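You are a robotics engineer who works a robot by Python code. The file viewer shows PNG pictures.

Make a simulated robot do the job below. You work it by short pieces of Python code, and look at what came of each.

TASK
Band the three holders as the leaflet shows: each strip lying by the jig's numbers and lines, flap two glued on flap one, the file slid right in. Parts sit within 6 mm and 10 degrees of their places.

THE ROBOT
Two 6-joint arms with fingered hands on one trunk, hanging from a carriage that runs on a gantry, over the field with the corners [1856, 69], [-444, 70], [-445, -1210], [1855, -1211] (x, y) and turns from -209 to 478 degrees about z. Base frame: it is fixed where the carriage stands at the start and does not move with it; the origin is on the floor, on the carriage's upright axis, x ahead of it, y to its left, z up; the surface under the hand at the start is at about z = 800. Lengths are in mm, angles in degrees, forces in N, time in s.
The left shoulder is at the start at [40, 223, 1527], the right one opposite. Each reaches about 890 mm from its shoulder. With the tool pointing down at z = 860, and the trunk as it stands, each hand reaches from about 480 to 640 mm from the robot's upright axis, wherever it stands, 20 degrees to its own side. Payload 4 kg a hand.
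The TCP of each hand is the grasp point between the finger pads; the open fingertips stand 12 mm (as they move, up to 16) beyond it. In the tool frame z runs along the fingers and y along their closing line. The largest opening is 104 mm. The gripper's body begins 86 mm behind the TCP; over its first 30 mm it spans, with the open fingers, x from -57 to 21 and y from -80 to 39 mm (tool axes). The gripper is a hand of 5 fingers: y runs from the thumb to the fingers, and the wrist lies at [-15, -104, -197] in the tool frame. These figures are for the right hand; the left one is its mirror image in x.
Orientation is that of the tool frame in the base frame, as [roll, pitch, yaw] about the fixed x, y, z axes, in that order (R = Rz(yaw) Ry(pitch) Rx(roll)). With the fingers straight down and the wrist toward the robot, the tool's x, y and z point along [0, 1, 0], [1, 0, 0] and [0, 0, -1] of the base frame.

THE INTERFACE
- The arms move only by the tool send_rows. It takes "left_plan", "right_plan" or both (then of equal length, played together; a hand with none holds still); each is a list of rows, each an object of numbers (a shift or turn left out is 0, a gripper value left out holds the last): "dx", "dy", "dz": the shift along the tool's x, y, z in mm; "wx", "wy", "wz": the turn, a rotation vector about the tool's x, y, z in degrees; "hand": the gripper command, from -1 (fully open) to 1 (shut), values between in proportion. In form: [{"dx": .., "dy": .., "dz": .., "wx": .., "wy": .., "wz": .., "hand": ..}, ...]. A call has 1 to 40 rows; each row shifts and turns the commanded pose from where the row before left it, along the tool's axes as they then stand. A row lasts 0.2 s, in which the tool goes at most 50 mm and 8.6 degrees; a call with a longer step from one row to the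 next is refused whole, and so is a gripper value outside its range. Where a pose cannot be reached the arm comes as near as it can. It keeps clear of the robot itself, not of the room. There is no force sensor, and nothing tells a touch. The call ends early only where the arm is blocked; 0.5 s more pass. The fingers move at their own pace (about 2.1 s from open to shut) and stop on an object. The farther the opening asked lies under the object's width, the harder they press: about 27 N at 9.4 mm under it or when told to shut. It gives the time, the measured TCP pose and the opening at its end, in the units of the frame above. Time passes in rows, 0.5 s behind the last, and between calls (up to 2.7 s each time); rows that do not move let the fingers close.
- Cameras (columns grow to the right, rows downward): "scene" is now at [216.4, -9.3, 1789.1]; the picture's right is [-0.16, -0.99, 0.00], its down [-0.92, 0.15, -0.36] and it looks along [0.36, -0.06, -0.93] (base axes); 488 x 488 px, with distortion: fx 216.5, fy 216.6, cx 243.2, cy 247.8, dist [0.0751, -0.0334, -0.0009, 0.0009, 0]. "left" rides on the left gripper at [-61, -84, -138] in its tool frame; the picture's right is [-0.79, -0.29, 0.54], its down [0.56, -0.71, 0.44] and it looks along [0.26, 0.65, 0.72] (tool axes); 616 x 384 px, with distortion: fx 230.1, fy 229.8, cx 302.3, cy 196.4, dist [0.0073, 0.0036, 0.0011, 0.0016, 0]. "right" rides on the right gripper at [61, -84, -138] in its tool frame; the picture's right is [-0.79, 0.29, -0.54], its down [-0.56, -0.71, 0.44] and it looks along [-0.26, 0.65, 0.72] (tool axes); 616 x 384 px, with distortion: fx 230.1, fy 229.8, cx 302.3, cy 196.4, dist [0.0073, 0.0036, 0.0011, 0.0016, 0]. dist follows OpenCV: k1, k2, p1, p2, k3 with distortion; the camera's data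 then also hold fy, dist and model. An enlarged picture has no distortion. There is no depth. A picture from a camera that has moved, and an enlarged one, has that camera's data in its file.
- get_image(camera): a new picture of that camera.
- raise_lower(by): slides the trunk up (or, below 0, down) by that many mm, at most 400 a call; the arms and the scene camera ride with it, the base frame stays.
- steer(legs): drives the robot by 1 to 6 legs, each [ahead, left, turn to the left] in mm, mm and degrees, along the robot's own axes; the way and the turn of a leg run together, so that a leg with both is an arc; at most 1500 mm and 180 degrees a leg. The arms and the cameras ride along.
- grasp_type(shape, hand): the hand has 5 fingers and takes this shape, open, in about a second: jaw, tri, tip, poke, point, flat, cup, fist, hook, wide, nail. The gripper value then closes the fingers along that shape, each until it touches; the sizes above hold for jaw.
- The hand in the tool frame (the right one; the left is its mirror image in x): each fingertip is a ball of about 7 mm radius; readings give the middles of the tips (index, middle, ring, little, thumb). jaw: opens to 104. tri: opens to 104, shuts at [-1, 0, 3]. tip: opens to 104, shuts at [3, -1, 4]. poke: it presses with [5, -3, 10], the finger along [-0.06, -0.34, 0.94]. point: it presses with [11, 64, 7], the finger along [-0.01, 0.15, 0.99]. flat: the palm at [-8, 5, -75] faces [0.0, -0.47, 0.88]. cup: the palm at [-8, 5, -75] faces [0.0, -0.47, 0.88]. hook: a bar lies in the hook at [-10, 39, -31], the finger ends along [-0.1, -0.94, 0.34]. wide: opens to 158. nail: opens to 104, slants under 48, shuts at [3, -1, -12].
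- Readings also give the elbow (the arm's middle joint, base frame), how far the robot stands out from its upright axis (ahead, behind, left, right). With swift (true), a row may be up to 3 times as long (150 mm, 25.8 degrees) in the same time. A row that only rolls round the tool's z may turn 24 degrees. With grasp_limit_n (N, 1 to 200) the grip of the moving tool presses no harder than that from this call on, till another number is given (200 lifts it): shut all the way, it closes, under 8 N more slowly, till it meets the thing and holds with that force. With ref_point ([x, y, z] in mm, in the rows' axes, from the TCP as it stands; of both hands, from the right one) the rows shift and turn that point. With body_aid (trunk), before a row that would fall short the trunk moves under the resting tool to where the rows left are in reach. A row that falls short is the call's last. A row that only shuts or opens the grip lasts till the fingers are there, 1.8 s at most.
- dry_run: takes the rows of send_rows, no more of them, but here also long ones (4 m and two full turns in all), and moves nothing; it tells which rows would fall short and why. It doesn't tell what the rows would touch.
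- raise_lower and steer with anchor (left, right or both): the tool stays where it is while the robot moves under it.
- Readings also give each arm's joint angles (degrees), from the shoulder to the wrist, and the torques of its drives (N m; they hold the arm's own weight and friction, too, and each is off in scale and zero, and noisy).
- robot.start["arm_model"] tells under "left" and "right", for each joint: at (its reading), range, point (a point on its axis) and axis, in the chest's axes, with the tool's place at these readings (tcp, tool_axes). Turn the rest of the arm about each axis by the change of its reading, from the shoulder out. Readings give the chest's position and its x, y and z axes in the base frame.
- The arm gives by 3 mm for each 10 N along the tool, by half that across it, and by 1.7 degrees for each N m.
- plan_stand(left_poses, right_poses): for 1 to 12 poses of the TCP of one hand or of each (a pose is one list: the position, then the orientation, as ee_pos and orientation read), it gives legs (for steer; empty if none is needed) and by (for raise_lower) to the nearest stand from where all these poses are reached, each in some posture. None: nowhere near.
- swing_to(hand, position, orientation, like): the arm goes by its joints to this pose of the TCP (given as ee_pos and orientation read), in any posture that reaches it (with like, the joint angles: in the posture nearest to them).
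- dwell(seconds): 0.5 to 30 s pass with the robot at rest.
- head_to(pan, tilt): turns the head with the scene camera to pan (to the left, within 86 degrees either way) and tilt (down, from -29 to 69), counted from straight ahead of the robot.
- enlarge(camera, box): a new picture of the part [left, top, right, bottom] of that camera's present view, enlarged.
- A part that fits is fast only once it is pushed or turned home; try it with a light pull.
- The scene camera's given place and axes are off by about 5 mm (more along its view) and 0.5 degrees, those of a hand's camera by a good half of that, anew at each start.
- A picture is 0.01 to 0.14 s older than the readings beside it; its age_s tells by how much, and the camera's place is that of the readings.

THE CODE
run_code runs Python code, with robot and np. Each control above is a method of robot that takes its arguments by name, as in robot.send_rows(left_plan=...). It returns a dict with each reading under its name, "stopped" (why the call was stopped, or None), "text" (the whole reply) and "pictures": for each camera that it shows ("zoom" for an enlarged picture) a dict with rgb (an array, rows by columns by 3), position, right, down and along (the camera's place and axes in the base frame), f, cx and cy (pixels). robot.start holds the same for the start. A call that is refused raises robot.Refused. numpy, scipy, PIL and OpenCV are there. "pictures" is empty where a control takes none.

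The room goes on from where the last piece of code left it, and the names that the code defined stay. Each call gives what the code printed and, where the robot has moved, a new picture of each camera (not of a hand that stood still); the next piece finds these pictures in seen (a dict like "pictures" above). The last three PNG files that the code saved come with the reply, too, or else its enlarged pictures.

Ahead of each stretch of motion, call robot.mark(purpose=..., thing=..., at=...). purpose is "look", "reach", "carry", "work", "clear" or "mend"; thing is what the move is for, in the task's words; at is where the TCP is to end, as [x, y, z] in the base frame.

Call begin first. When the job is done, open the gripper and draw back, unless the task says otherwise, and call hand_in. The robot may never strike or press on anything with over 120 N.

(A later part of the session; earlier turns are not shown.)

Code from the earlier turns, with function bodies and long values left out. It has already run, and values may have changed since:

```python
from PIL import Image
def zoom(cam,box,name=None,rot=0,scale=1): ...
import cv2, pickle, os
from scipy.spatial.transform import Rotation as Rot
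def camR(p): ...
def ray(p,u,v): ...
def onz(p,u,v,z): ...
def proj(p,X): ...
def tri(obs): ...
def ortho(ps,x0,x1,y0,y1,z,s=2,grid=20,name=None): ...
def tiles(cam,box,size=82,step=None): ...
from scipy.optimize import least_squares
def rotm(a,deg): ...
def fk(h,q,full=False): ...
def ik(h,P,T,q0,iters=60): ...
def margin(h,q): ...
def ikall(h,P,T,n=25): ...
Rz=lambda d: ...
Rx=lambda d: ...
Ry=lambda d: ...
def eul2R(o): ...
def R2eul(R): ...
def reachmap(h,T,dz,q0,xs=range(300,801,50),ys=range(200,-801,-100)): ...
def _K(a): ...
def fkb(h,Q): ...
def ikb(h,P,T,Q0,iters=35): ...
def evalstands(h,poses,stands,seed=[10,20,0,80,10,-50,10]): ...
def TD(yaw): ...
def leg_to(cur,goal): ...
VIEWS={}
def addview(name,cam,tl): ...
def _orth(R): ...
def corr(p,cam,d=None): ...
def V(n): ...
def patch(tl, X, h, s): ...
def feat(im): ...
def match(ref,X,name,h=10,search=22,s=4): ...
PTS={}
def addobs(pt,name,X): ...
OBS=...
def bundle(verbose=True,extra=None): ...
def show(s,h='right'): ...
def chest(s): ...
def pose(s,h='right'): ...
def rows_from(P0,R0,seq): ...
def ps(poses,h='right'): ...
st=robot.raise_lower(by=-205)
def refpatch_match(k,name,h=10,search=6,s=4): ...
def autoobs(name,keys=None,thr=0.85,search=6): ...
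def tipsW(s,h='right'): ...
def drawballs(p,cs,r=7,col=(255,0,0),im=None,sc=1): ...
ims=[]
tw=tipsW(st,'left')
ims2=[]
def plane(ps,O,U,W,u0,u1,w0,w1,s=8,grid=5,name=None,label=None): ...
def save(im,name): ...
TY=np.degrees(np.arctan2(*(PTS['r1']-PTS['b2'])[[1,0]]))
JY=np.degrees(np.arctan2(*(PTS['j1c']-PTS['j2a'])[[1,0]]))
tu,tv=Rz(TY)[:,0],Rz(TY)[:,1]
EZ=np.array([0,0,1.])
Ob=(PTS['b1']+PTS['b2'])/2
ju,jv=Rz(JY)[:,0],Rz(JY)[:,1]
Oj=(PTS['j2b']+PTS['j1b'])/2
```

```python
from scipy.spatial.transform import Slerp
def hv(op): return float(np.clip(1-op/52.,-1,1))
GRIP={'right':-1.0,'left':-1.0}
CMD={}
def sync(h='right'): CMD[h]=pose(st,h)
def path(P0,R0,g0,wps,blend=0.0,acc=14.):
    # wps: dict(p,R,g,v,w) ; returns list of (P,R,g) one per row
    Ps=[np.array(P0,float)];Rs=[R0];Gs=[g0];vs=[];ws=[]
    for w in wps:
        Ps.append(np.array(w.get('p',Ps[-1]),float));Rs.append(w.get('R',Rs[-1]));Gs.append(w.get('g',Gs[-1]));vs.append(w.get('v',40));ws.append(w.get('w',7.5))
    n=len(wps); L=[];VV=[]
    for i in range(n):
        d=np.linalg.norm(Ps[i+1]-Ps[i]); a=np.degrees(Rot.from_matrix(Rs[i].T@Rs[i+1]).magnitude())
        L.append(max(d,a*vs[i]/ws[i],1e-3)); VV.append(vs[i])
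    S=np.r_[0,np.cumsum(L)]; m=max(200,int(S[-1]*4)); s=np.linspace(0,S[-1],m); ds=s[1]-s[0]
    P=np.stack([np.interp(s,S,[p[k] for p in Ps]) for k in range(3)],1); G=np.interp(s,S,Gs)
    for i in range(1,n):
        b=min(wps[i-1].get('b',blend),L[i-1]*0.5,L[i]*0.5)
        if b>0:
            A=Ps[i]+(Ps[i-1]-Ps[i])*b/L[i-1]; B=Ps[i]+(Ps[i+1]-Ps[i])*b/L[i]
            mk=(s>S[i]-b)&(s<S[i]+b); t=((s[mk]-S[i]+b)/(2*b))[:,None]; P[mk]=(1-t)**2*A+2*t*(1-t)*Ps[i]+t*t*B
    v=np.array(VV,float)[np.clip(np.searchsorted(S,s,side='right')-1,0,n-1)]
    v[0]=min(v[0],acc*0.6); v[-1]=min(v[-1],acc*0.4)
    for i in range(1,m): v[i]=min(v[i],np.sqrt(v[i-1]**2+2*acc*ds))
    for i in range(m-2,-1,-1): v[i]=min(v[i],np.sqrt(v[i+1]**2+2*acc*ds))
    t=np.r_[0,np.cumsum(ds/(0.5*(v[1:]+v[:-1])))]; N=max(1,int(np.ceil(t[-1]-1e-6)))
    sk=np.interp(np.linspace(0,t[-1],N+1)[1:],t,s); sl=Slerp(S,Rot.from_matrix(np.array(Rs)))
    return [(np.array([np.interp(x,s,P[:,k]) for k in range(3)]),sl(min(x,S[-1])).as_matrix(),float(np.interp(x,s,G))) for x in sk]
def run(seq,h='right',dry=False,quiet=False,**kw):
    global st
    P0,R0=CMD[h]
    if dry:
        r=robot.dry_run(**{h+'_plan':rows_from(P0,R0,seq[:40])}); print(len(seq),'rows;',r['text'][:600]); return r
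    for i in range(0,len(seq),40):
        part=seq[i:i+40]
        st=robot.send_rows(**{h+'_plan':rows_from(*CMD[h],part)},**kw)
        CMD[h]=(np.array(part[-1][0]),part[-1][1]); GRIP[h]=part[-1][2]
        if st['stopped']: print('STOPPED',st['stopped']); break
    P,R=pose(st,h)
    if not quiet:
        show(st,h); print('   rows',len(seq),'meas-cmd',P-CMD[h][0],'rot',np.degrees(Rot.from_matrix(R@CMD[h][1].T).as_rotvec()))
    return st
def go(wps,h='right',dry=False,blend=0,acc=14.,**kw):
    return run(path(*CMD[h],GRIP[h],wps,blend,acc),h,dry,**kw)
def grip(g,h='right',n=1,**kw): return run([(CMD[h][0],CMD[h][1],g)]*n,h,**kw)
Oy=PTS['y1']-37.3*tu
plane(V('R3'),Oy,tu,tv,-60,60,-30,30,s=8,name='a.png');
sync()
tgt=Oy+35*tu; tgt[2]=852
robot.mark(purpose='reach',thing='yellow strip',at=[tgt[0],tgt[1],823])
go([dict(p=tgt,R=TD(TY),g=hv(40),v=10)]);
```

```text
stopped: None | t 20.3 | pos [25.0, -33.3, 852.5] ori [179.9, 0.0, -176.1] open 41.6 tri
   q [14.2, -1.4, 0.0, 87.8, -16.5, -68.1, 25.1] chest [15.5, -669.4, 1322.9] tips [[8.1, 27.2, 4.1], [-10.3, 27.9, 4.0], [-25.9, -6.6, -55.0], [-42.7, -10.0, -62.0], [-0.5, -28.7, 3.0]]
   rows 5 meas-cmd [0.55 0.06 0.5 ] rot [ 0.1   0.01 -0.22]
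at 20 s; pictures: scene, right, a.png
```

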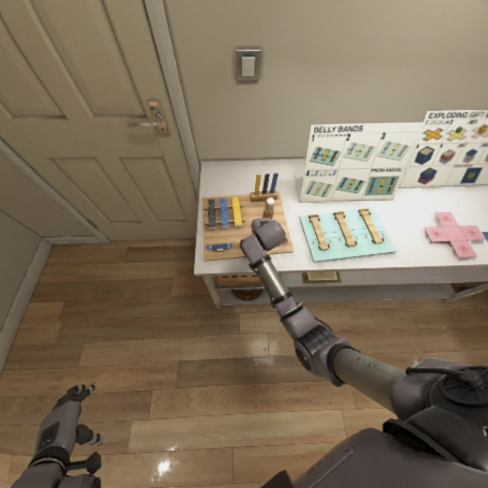

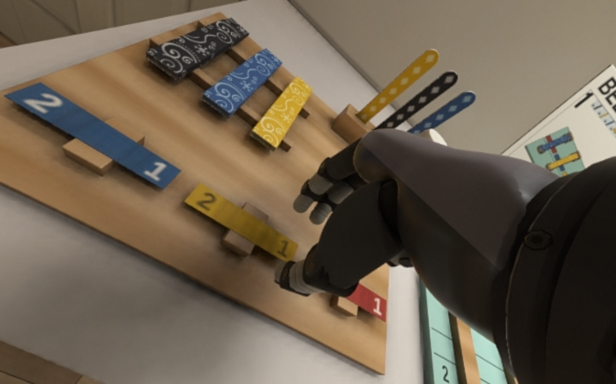

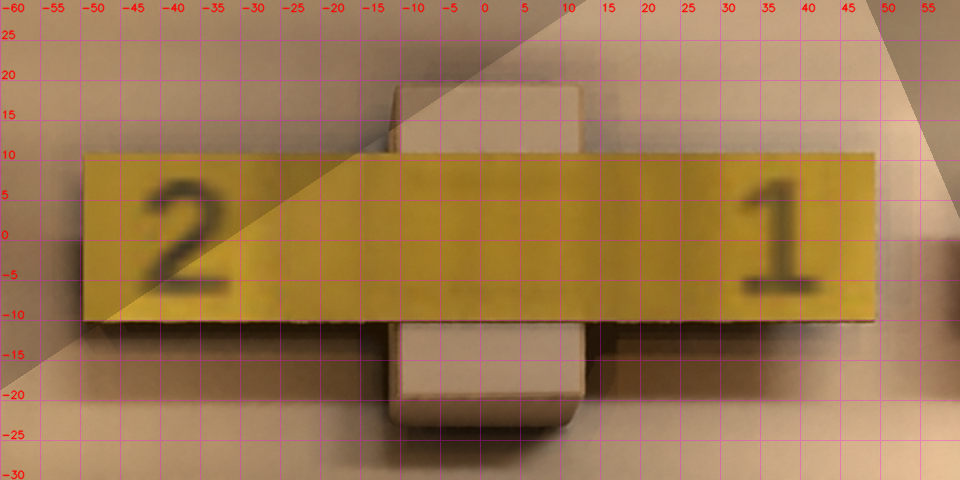

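```python
addview('R4','right',tiles('right',[0,10,520,384],size=150))
addobs('y2','R3',Oy-37.3*tu); 
print(autoobs('R4')); bundle(1); print(PTS['y1'],PTS['y2'],PTS['j2a'])
tgt=Oy+35*tu+0.4*tv+0.4*tv; tgt[2]=824
go([dict(p=tgt,g=hv(36),v=7)]); print(st['right_joint torques'])
def zt(box=[240,170,360,320],name='a.png',h='right',sc=2,idx=[0,1,4]):
    p=corr(zoom(h,box),h); im=drawballs(p,tipsW(st,h)[idx],col=(0,255,0),sc=sc); save(im,name); return p
zt([215,185,375,305]);
```

```text
[('j2a', [-0.1, -1.4], 0.88), ('r1', [-0.3, -1.5], 0.96), ('b1', [-0.6, -1.3], 0.94), ('b2', [-0.8, -1.2], 0.97), ('hy_s', [-0.5, -1.0], 0.94), ('hy_c', [-0.5, -1.1], 0.92), ('hb_s', [-0.7, -1.0], 0.98), ('hb_c', [-0.7, -1.1], 0.98), ('hk_s', [-0.7, -1.0], 0.99), ('hk_c', [-0.8, -1.0], 0.98), ('y2', [-0.6, -1.3], 0.85)]
scene [ 3.62  2.66  2.82  0.06  0.31 -0.21] sd [1.19 1.53 2.46 0.07 0.09 0.11]
left [-1.24  0.54 -0.19 -0.12 -0.13 -0.11] sd [1.91 1.7  2.19 0.14 0.18 0.16]
right [-0.98  2.68 -7.95 -0.33  0.02 -0.14] sd [1.49 1.18 1.9  0.1  0.12 0.1 ]
S0 [-0.01  0.01 -0.1  -0.03 -0.02 -0.02] rms 0.18 14
S1 [ 0.04  0.09  0.01 -0.05  0.01 -0.04] rms 0.07 8
S2 [ 0.02 -0.02  0.02  0.03  0.02  0.03] rms 0.11 19
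L0 [-0.02 -0.06  0.02  0.02 -0.01 -0.02] rms 0.03 4
L2 [ 0.    0.07 -0.02 -0.03  0.    0.01] rms 0.08 3
R2 [ 0.12 -0.02 -0.02  0.01  0.05  0.01] rms 0.05 8
R3 [-0.36  0.21 -0.63 -0.06 -0.08  0.  ] rms 0.03 12
S3 [-0.02 -0.05  0.08  0.05 -0.    0.02] rms 0.12 17
R4 [ 0.21 -0.16  0.6   0.03  0.03 -0.01] rms 0.03 11
[ 27.01 -33.23 821.21] [-47.44 -38.22 820.56] [257.33 -38.64 812.8 ]
stopped: None | t 21.7 | pos [24.5, -32.0, 825.3] ori [179.9, 0.1, -176.1] open 35.8 tri
   q [13.8, -1.3, 0.0, 83.4, -17.0, -63.4, 26.6] chest [15.5, -669.4, 1322.9] tips [[7.6, 24.6, 3.9], [-10.5, 25.2, 3.9], [-25.9, -6.6, -55.0], [-42.7, -10.0, -62.0], [-0.5, -26.4, 2.6]]
   rows 5 meas-cmd [0.11 0.57 1.3 ] rot [ 0.11 -0.09 -0.22]
[10.48, -0.47, 0.32, 6.57, -1.23, 0.62, 0.2]
at 22 s; pictures: scene, right, a.png
```

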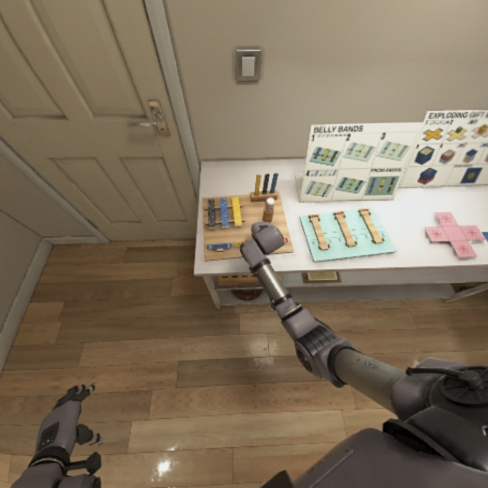

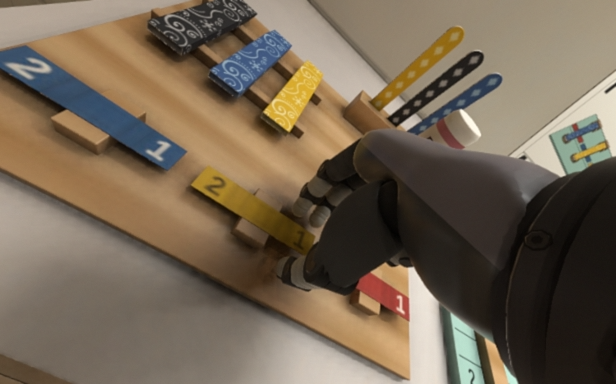

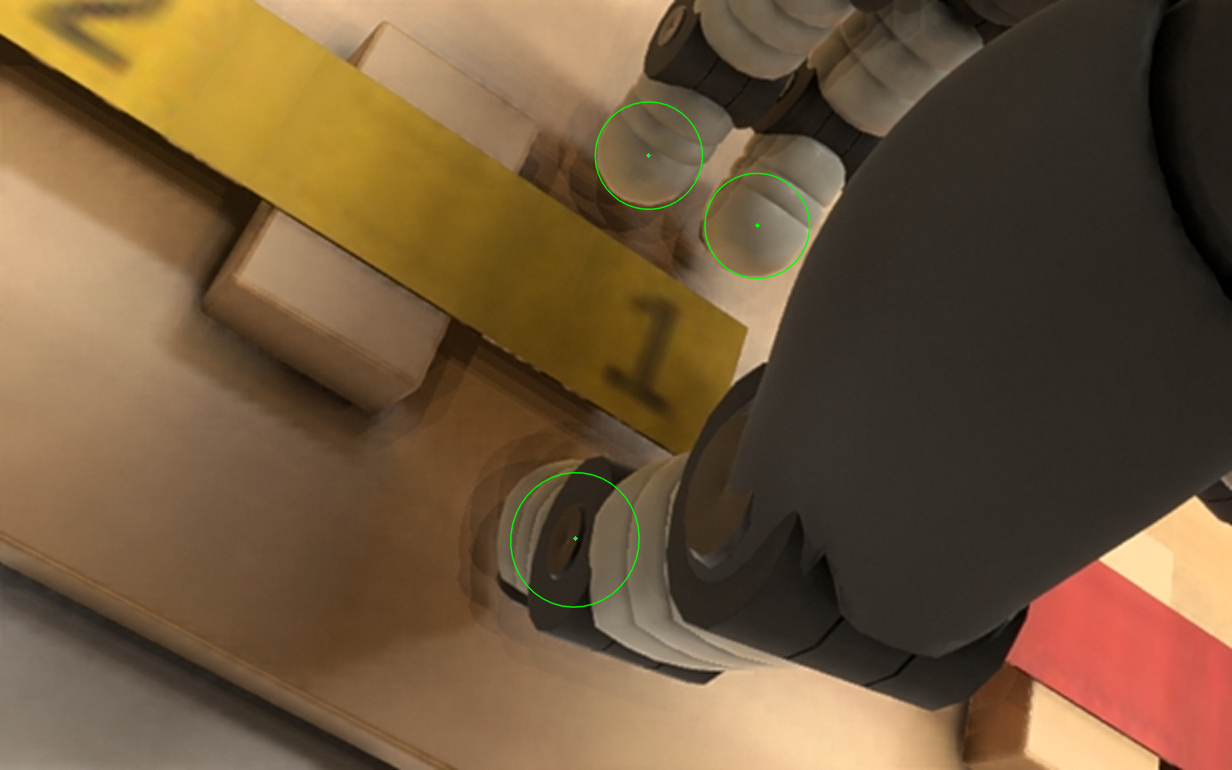

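```python
def quickview(name,keys,cam='right',size=110):
    p0=corr(robot.get_image(camera=cam)['pictures'][cam],cam); H,W=p0['rgb'].shape[:2]; tl=[]
    for k in keys:
        X=PTS[k] if isinstance(k,str) else np.array(k,float)
        u,v=proj(p0,X)[0]; sh=size*H/W
        if not(5<u<W-5 and 5<v<H-5) or (X-p0['position'])@p0['along']<0: continue
        l=int(np.clip(u-size/2,0,W-size)); t=int(np.clip(v-sh/2,0,H-sh)); tl.append(zoom(cam,[l,t,l+size,int(t+sh)]))
    addview(name,cam,tl); return tl
def locate(name,keys,search=5,thr=0.8,rot=0.1):
    ob=[]
    for k in keys:
        Y,sc=refpatch_match(k,name,search=search)
        if Y is not None and sc>thr: ob.append((k,Y))
    p=V(name)[0]; o=p['position']; D=np.array([(Y-o)/np.linalg.norm(Y-o) for k,Y in ob]); X=np.array([PTS[k] for k,Y in ob])
    def res(x):
        d=Rot.from_rotvec(np.radians(x[3:])).apply(D); return np.r_[np.cross(X-o-x[:3],d).ravel()/0.1,x[:3]/3,x[3:]/rot]
    s=least_squares(res,np.zeros(6),loss='soft_l1',f_scale=2); return s.x,len(ob),float(np.sqrt(np.mean(res(s.x)[:-6]**2))*0.1)
KEYS=['b1','b2','r1','hy_c','hb_c','hk_c','hb_s']
for z in [824,821,819]:
    if z!=824:
        tgt[2]=z; go([dict(p=tgt,v=3)],quiet=True)
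    quickview('tmp',KEYS); x,n,e=locate('tmp',KEYS)
    print(z,'meas',st['right_ee_pos'],'vis',np.array(st['right_ee_pos'])+x[:3],x[3:],n,round(e,2),st['right_joint torques'],st['right_fingertips'][0],st['right_fingertips'][4])
    if st['right_ee_pos'][2]+x[2]-z>2.5: break
```

```text
824 meas [24.5, -32.0, 825.3] vis [ 24.41 -32.97 825.19] [-0.08 -0.15 -0.03] 7 0.02 [10.48, -0.47, 0.32, 6.57, -1.23, 0.62, 0.2] [7.6, 24.6, 3.9] [-0.5, -26.4, 2.6]
821 meas [24.0, -32.8, 823.5] vis [ 24.84 -32.98 823.23] [-0.07 -0.04 -0.04] 7 0.02 [10.78, -0.45, 0.28, 6.35, -1.17, 0.63, 0.17] [7.6, 24.6, 3.9] [-0.5, -26.4, 2.6]
819 meas [24.1, -32.6, 820.2] vis [ 24.32 -33.63 819.73] [ 0.01 -0.08 -0.  ] 7 0.02 [10.72, 0.32, 0.4, 5.8, -1.04, 0.39, 0.17] [7.6, 24.6, 3.9] [-0.5, -26.4, 2.6]
at 23 s; pictures: scene, right, 207_zoom.png, 208_zoom.png, 209_zoom.png
```

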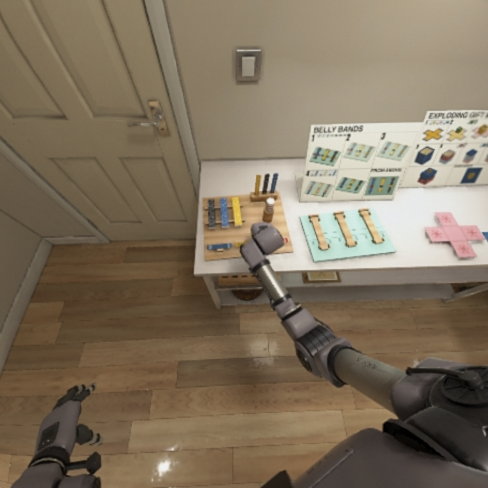

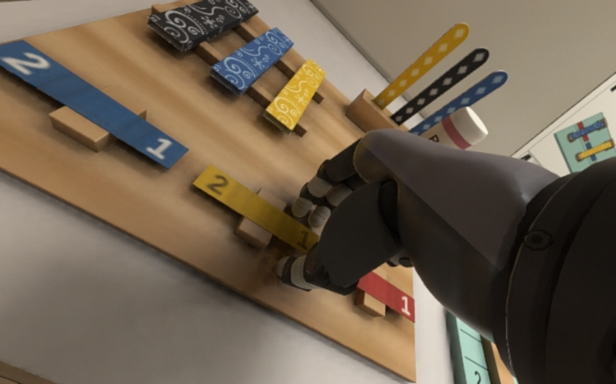

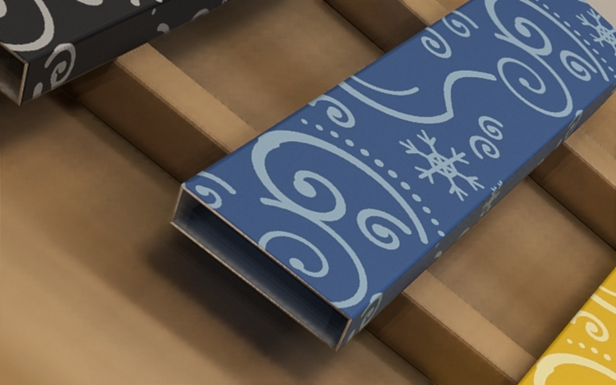

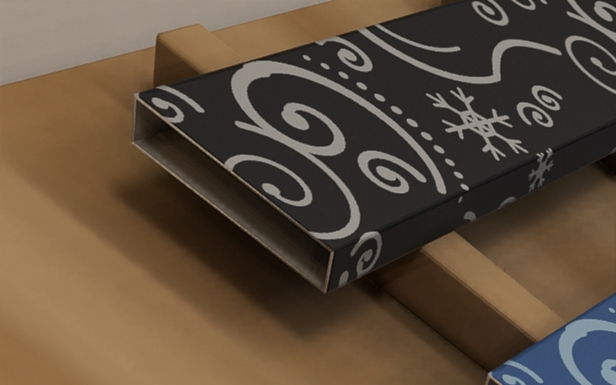

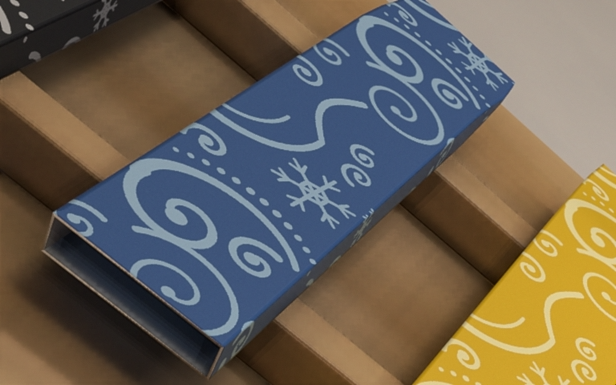

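```python
z=817; tgt[2]=z; go([dict(p=tgt,v=3)],quiet=True)
quickview('tmp',KEYS); x,n,e=locate('tmp',KEYS)
print(z,'meas',st['right_ee_pos'],'vis',np.array(st['right_ee_pos'])+x[:3],x[3:],n,round(e,2),st['right_joint torques'],st['right_fingertips'])
zt([215,185,375,305]);
```

```text
817 meas [24.0, -32.1, 820.1] vis [ 24.27 -33.41 819.71] [-0.03 -0.09  0.  ] 7 0.02 [9.92, 0.2, 0.35, 4.77, -0.81, 0.23, 0.11] [[7.6, 24.6, 3.9], [-10.5, 25.2, 3.9], [-25.9, -6.6, -55.0], [-42.7, -10.0, -62.0], [-0.4, -27.1, 3.5]]
at 23 s; pictures: scene, a.png
```

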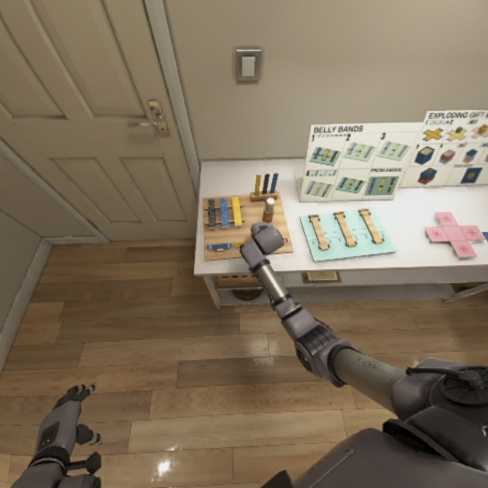

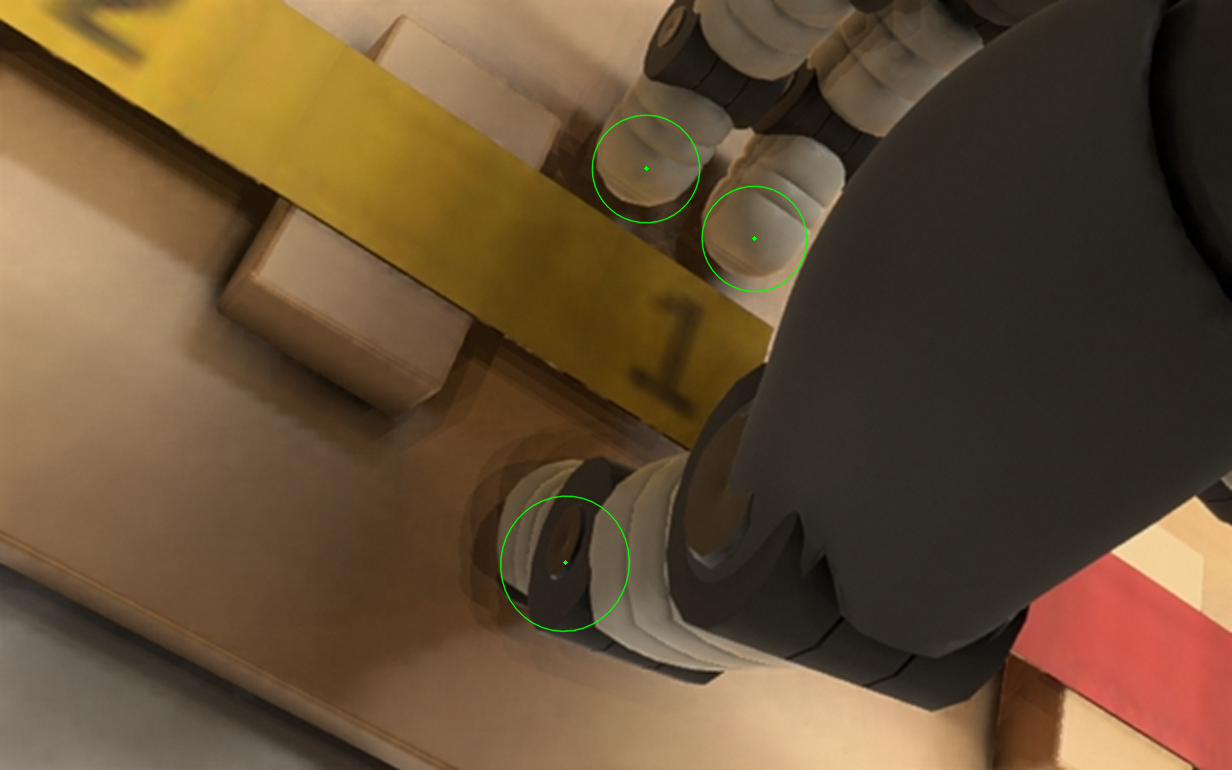

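```python
MOUNT={}
for h in ['left','right']:
    P,R=pose(robot.start,h); p=robot.start['pictures'][h]
    MOUNT[h]=(R.T@(p['position']-P),R.T@_orth(camR(p))); print(h,MOUNT[h])
def toolpose(p,h='right'):
    # tool pose that belongs to an (uncorrected) picture
    R=_orth(camR(p))@MOUNT[h][1].T; return np.array(p['position'])-R@MOUNT[h][0],R
print(toolpose(VIEWS['tmp']['tiles'][0])[0],st['right_ee_pos'],toolpose(VIEWS['R4']['tiles'][0])[0],toolpose(VIEWS['R3']['tiles'][0])[0])
def zt(box=[215,185,375,305],name='a.png',h='right',sc=2,idx=[0,1,4]):
    p0=zoom(h,box); P,R=toolpose(p0,h); p=corr(p0,h)
    im=drawballs(p,(np.array(st[h+'_fingertips'])@R.T+P)[idx],col=(0,255,0),sc=sc); save(im,name); return p
def vispose(keys,h='right',name='tmp',**kw):
    tl=quickview(name,keys,h); x,n,e=locate(name,keys,**kw); P,R=toolpose(tl[0],h); o=V(name)[0]['position']
    dR=Rot.from_rotvec(np.radians(x[3:])).as_matrix()
    Pv=o+x[:3]+dR@(P-o); Rv=dR@R
    # keep the view corrected
    Rc=camR(V(name)[0]); VIEWS[name]['d']=np.r_[Rc.T@x[:3],Rc.T@x[3:]]
    print('vis',Pv,R2eul(Rv),'n',n,'rms %.2f'%e,'read',P,'vis-cmd',Pv-CMD[h][0]); return Pv,Rv
tgt[2]=824.3; go([dict(p=tgt,g=hv(30),v=4)],quiet=True)
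grip(hv(8),grasp_limit_n=4)
vispose(KEYS); zt();
```

```text
left (array([ -62.15,  -84.41, -136.9 ]), array([[-0.79,  0.56,  0.26],
       [-0.29, -0.7 ,  0.65],
       [ 0.54,  0.44,  0.72]]))
right (array([  60.59,  -85.21, -136.09]), array([[-0.79, -0.56, -0.26],
       [ 0.29, -0.7 ,  0.65],
       [-0.54,  0.44,  0.72]]))
[ 22.87 -29.6  821.28] [24.0, -32.1, 820.1] [ 24.14 -33.36 852.39] [ 26.31 -29.54 896.78]
stopped: None | t 25.6 | pos [23.9, -32.7, 824.1] ori [179.9, 0.1, -176.1] open 9.5 tri
   q [13.8, -1.4, 0.0, 83.4, -17.1, -63.3, 26.7] chest [15.5, -669.4, 1322.9] tips [[6.9, 11.7, 2.4], [-10.2, 10.0, 3.7], [-25.9, -6.9, -56.4], [-42.7, -9.5, -62.2], [-0.1, -9.4, 1.9]]
   rows 1 meas-cmd [-0.49 -0.13 -0.2 ] rot [ 0.11 -0.09 -0.22]
vis [ 23.55 -32.12 825.64] [ 179.93   -0.03 -176.25] n 7 rms 0.02 read [ 22.29 -32.29 826.79] vis-cmd [-0.84  0.44  1.34]
at 26 s; pictures: scene, right, a.png
```

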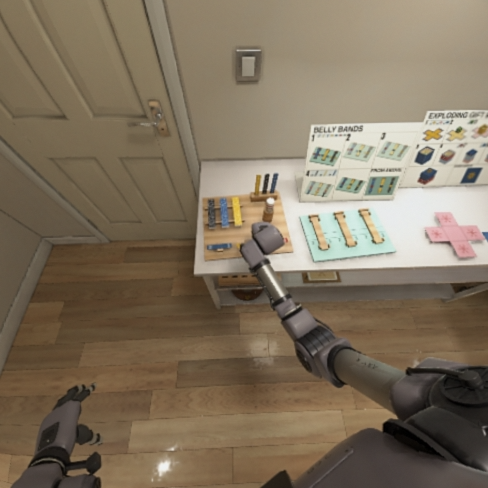

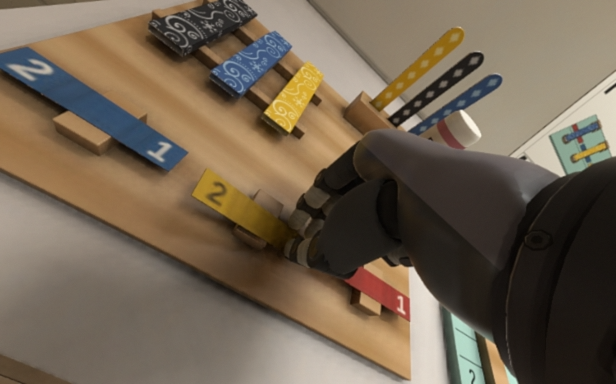

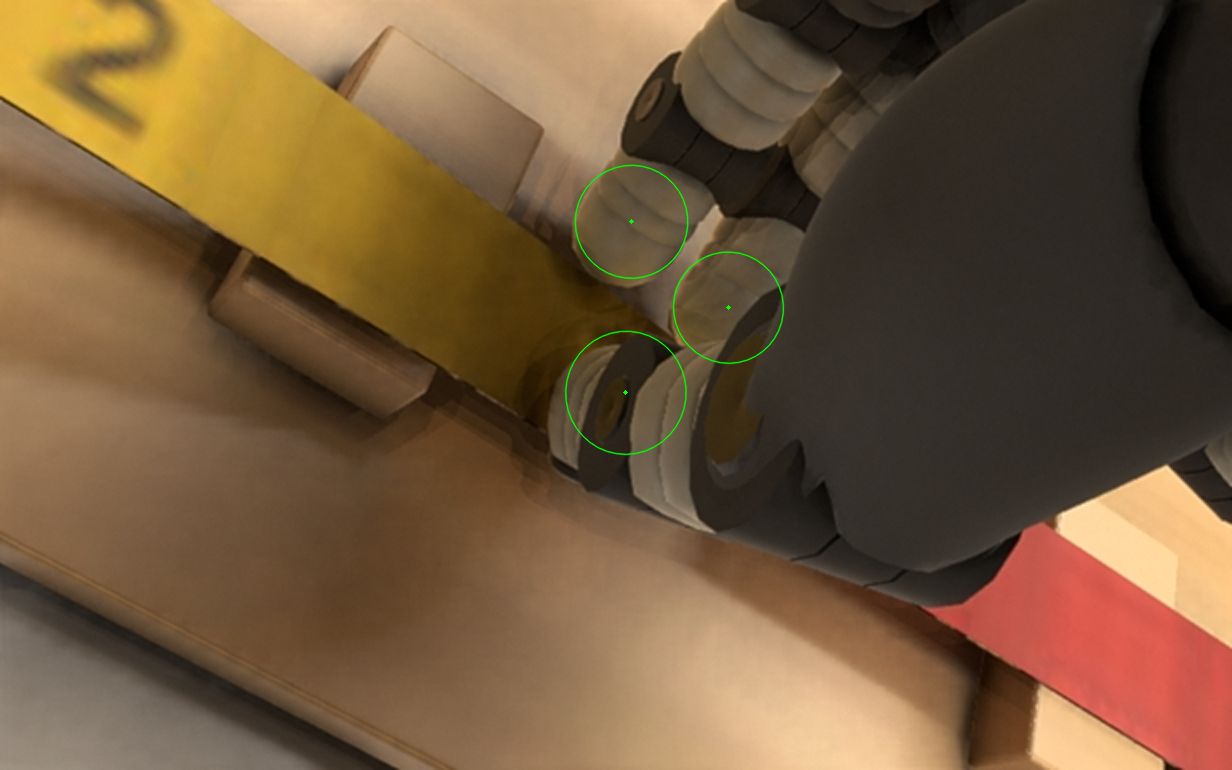

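```python
zoom('right',[180,160,340,280],'a.png',scale=2)
zoom('scene',[205,205,287,287],'b.png',scale=2)
addview('R5','right',tiles('right',[170,150,420,330],size=110))
plane(V('R5'),Oy,tu,tv,-70,70,-40,35,s=8,name='c.png');
print(st['right_joint torques'])
```

```text
[11.03, 0.06, 0.2, 6.21, -1.16, 0.49, 0.16]
at 26 s; pictures: a.png, b.png, c.png
```

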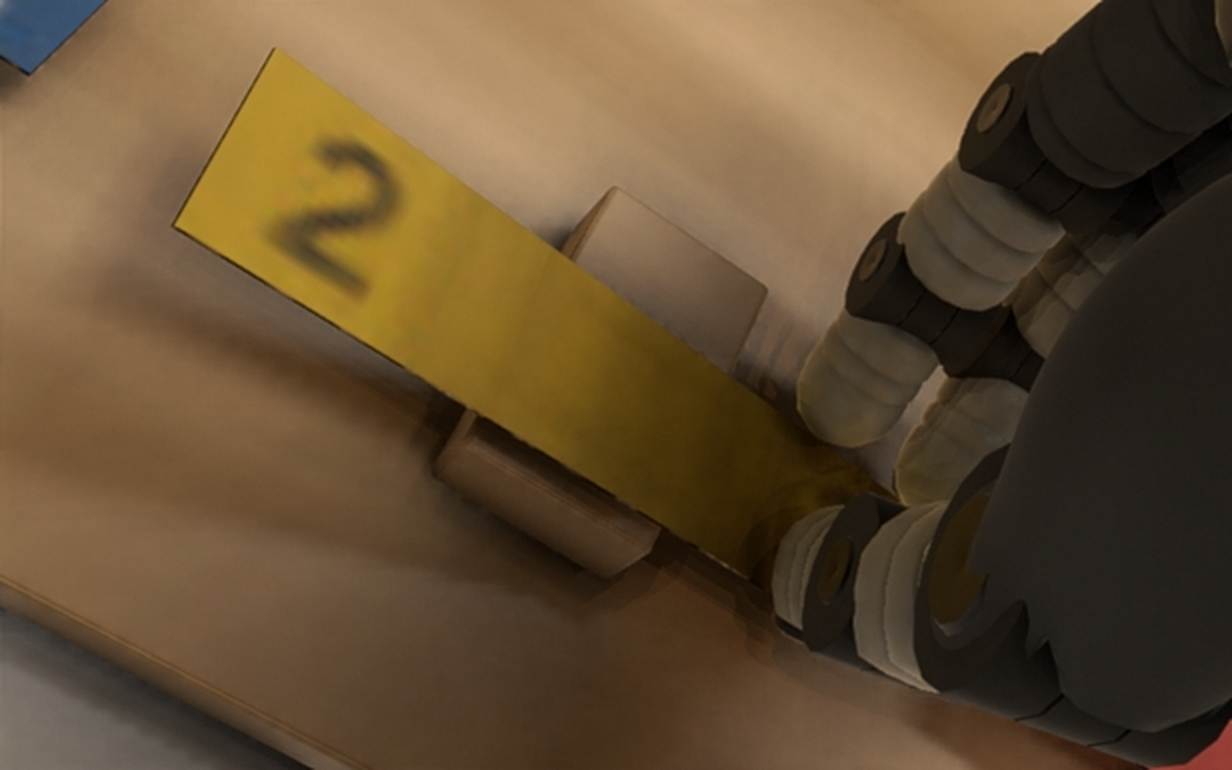

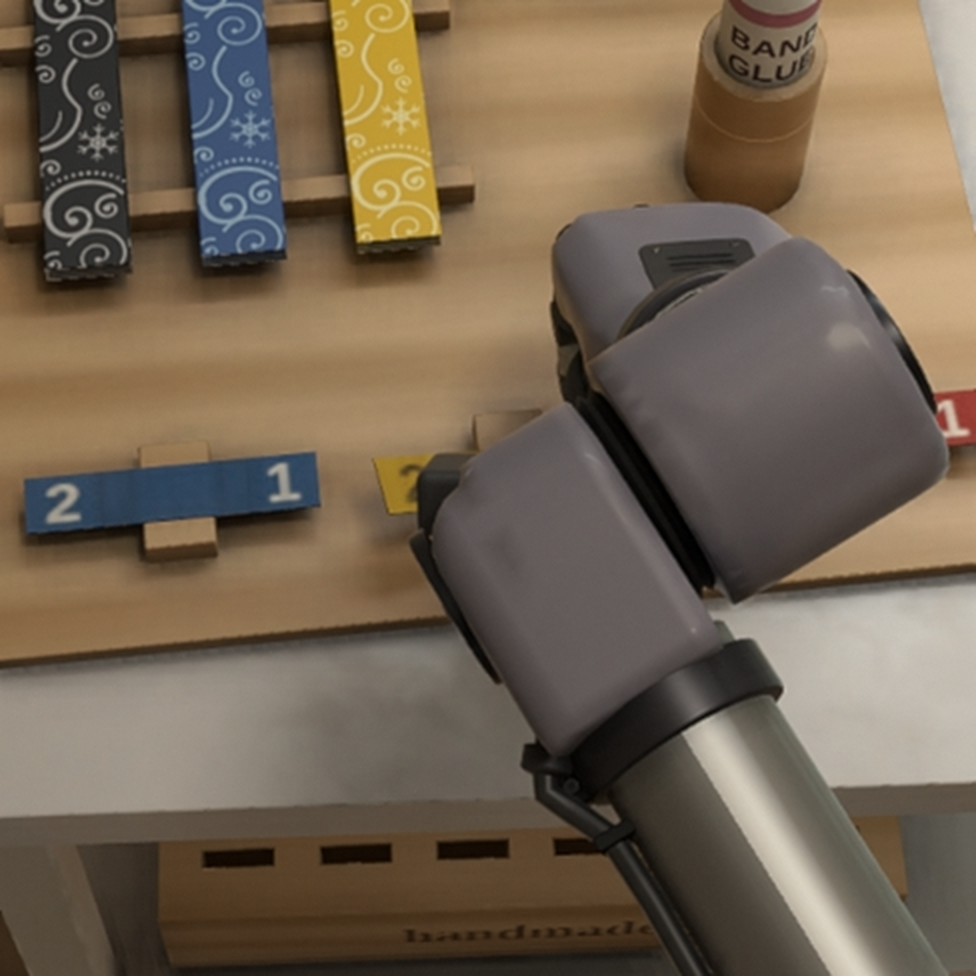

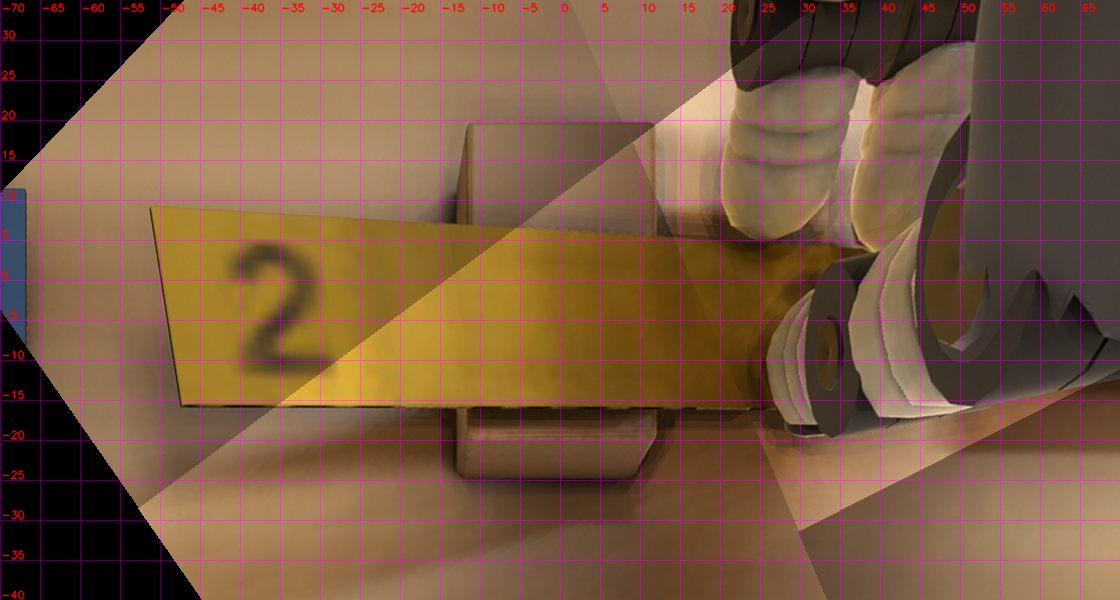

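```python
for h,sg in [('left',-1),('right',1)]: MOUNT[h]=(np.array([61.*sg,-84,-138]),MOUNT[h][1])
robot.mark(purpose='mend',thing='yellow strip',at=[tgt[0],tgt[1],848])
t2=tgt.copy(); t2[2]=832
t3=tgt.copy(); t3[2]=848
go([dict(p=t2,g=hv(12),v=3),dict(p=t3,g=hv(30),v=8)],quiet=True)
st=robot.grasp_type(shape='nail',hand='right'); GRIP['right']=-1; show(st)
grip(hv(34));
zt([200,160,400,310]);
```

```text
stopped: None | t 28.3 | pos [22.8, -33.8, 847.7] ori [179.9, 0.1, -176.1] open 93.2 nail
   q [14.2, -1.6, 0.0, 87.1, -16.8, -67.4, 25.3] chest [15.5, -669.4, 1322.9] tips [[10.1, 57.7, 3.2], [-10.5, -2.8, -45.7], [-26.4, -7.1, -55.4], [-42.7, -9.5, -62.2], [-0.5, -58.0, 1.8]]
stopped: None | t 30.4 | pos [22.8, -33.8, 847.7] ori [179.9, 0.0, -176.1] open 34.0 nail
   q [14.3, -1.6, 0.0, 87.1, -16.8, -67.4, 25.3] chest [15.5, -669.4, 1322.9] tips [[8.4, 22.8, -11.2], [-10.4, -3.9, -47.4], [-26.4, -7.1, -55.4], [-42.7, -9.5, -62.2], [0.5, -25.3, -12.7]]
   rows 1 meas-cmd [-1.59 -1.23 -0.3 ] rot [ 0.1   0.01 -0.22]
at 30 s; pictures: scene, right, a.png
```

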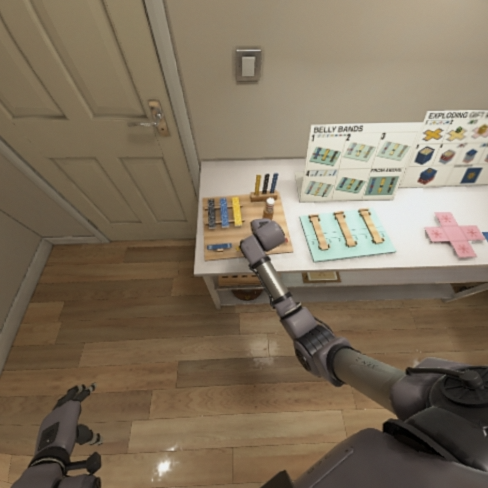

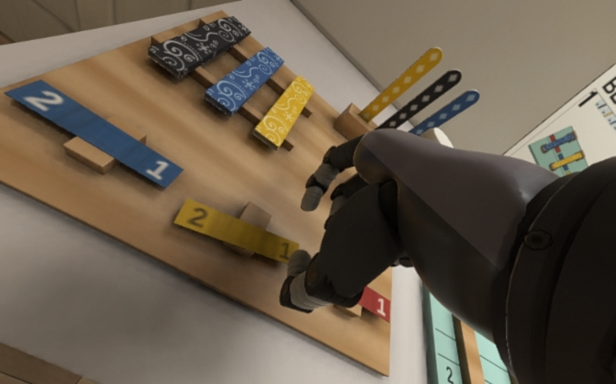

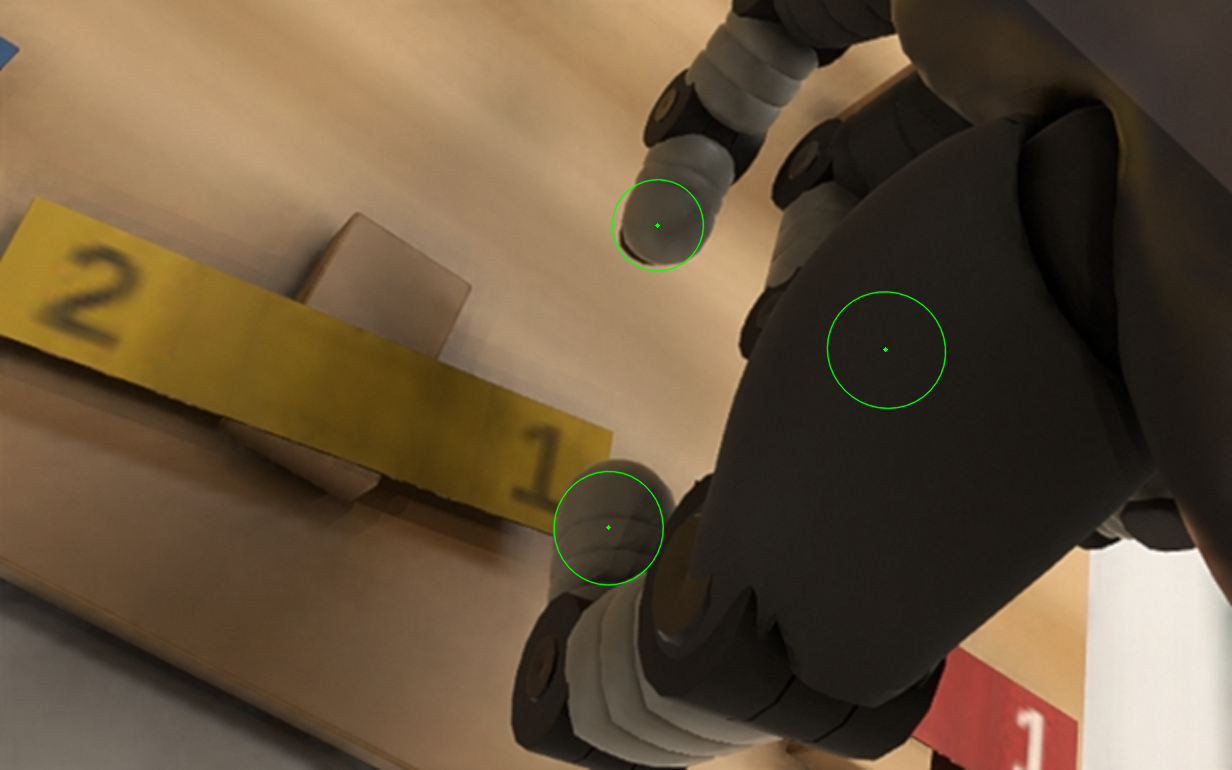

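```python
for k in ['y1','y2']:
    PTS.pop(k,None); OBS={o:v for o,v in OBS.items() if o[0]!=k}
addview('R6','right',tiles('right',[0,10,420,384],size=150))
x,n,e=locate('R6',KEYS); Rc=camR(V('R6')[0]); VIEWS['R6']['d']=np.r_[Rc.T@x[:3],Rc.T@x[3:]]; print(x,n,e)
plane(V('R6'),Oy,tu,tv,-70,70,-40,35,s=8,name='a.png');
zt([270,160,373,225],'b.png'); zt([250,240,353,305],'c.png');
```

```text
[ 0.3  -0.49 -1.04 -0.07 -0.12 -0.04] 7 0.02303486710554244
at 30 s; pictures: a.png, b.png, c.png
```

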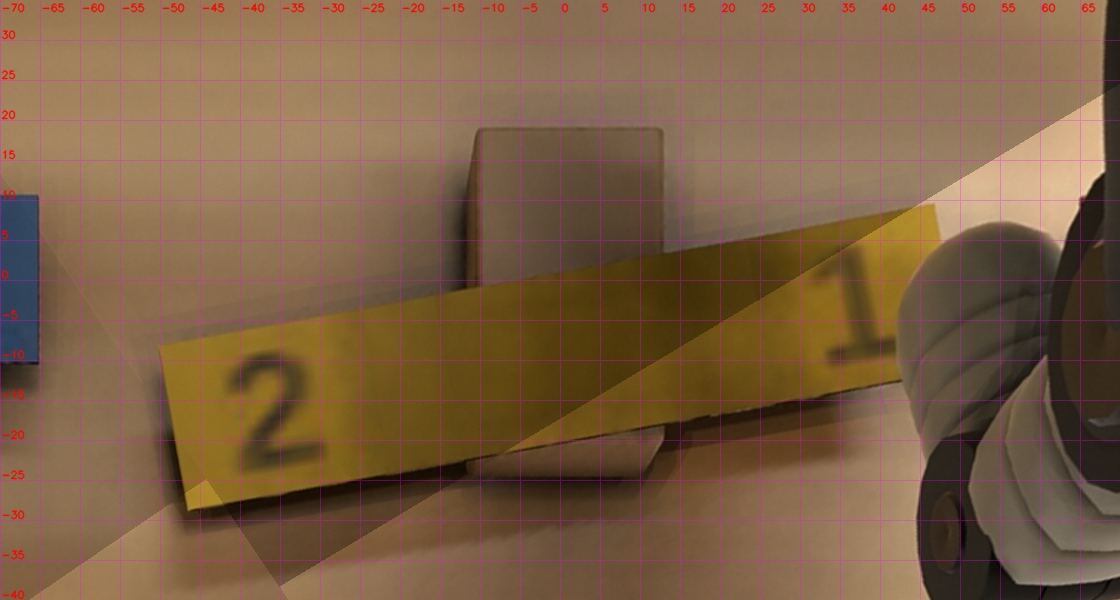

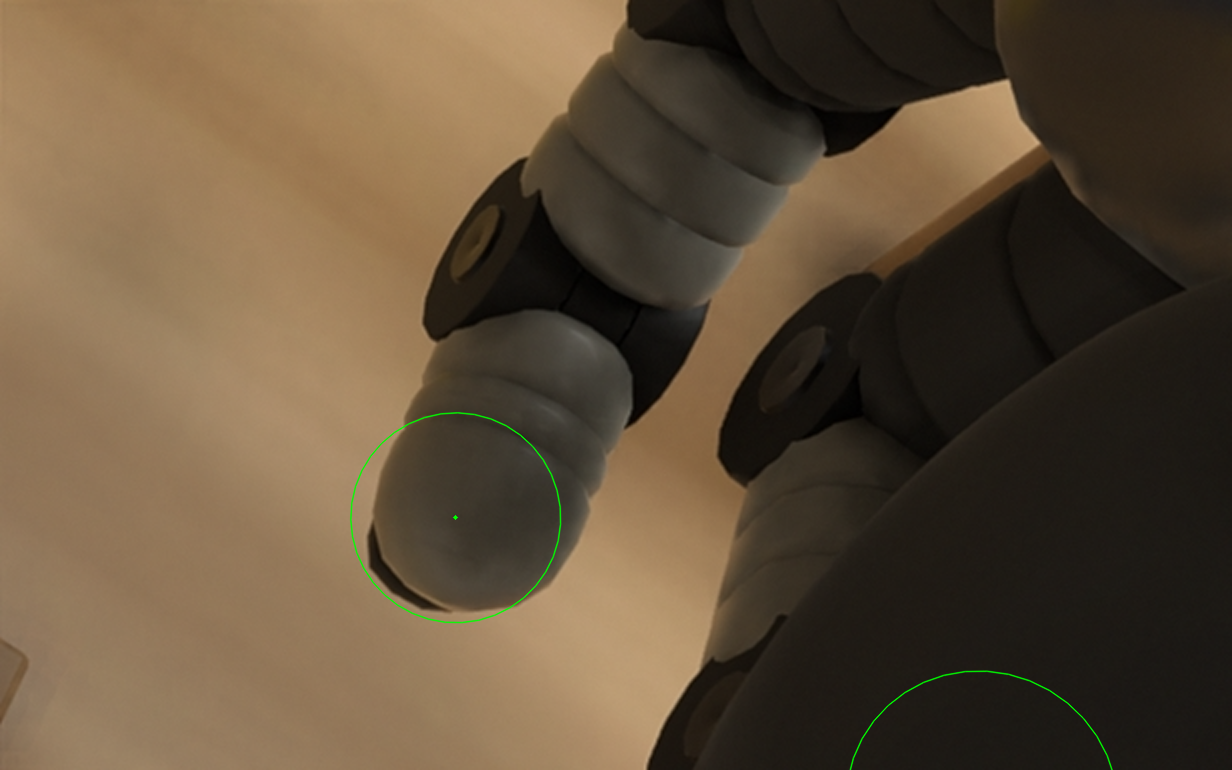

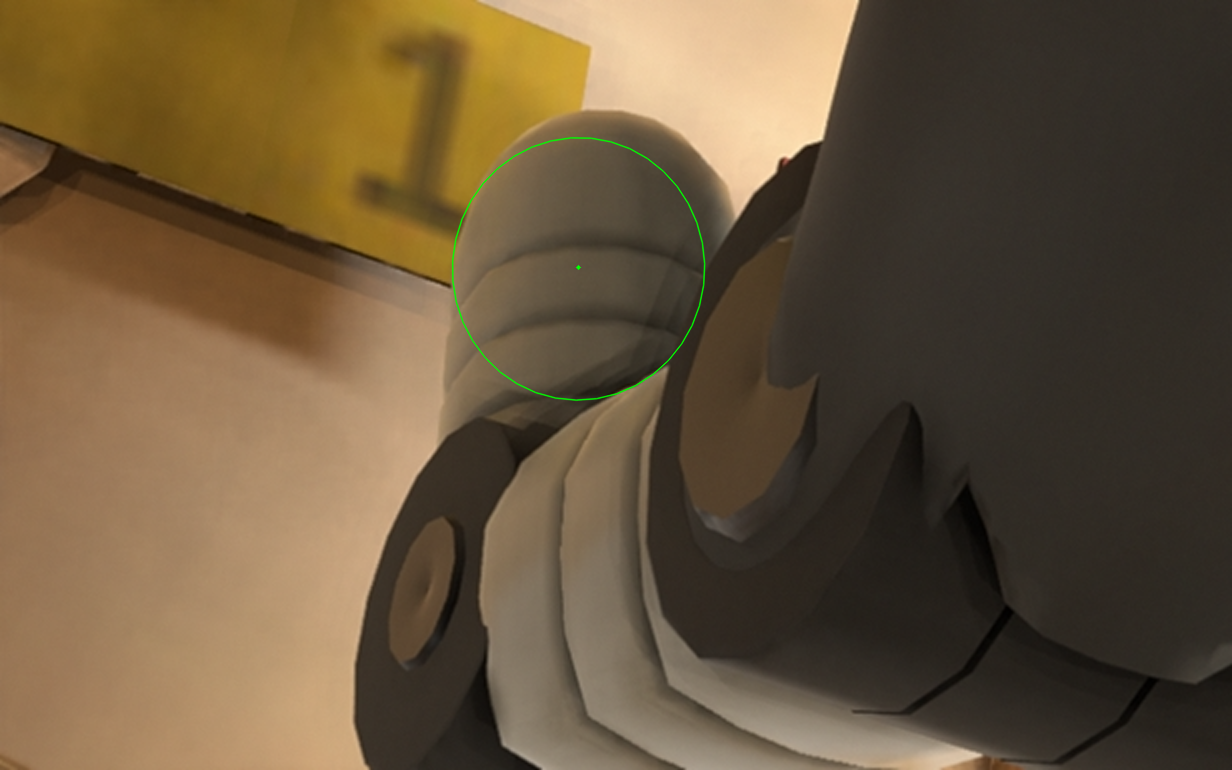

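```python
sy=TY+10.4; Cs=Oy+0.1*tu-9.55*tv; Cs[2]=821
G=Cs+35*Rz(sy)[:,0]; Rg=TD(sy-12)
tgt=G-Rg@np.array([3.6,-1.0,0]); tgt[2]=814.7
robot.mark(purpose='reach',thing='yellow strip',at=tgt.tolist())
go([dict(p=tgt+[0,0,16],R=Rg,v=8),dict(p=tgt,v=5,g=hv(31))],blend=5)
vispose(KEYS); zt([200,170,380,310]);
```

```text
stopped: None | t 32.1 | pos [26.6, -36.0, 813.7] ori [179.8, 0.0, -177.5] open 31.9 nail
   q [13.1, -1.4, 0.0, 82.2, -18.2, -62.0, 28.6] chest [15.5, -669.5, 1322.9] tips [[8.1, 22.1, -12.0], [-10.4, -3.9, -47.4], [-26.4, -7.1, -55.4], [-42.7, -9.5, -62.2], [1.1, -24.0, -13.4]]
   rows 6 meas-cmd [-1.16 -0.54 -1.  ] rot [ 0.2   0.01 -0.02]
vis [ 27.52 -36.53 813.36] [ 179.98   -0.06 -177.48] n 7 rms 0.04 read [ 26.92 -36.21 813.44] vis-cmd [-0.24 -1.07 -1.34]
at 32 s; pictures: scene, right, a.png
```

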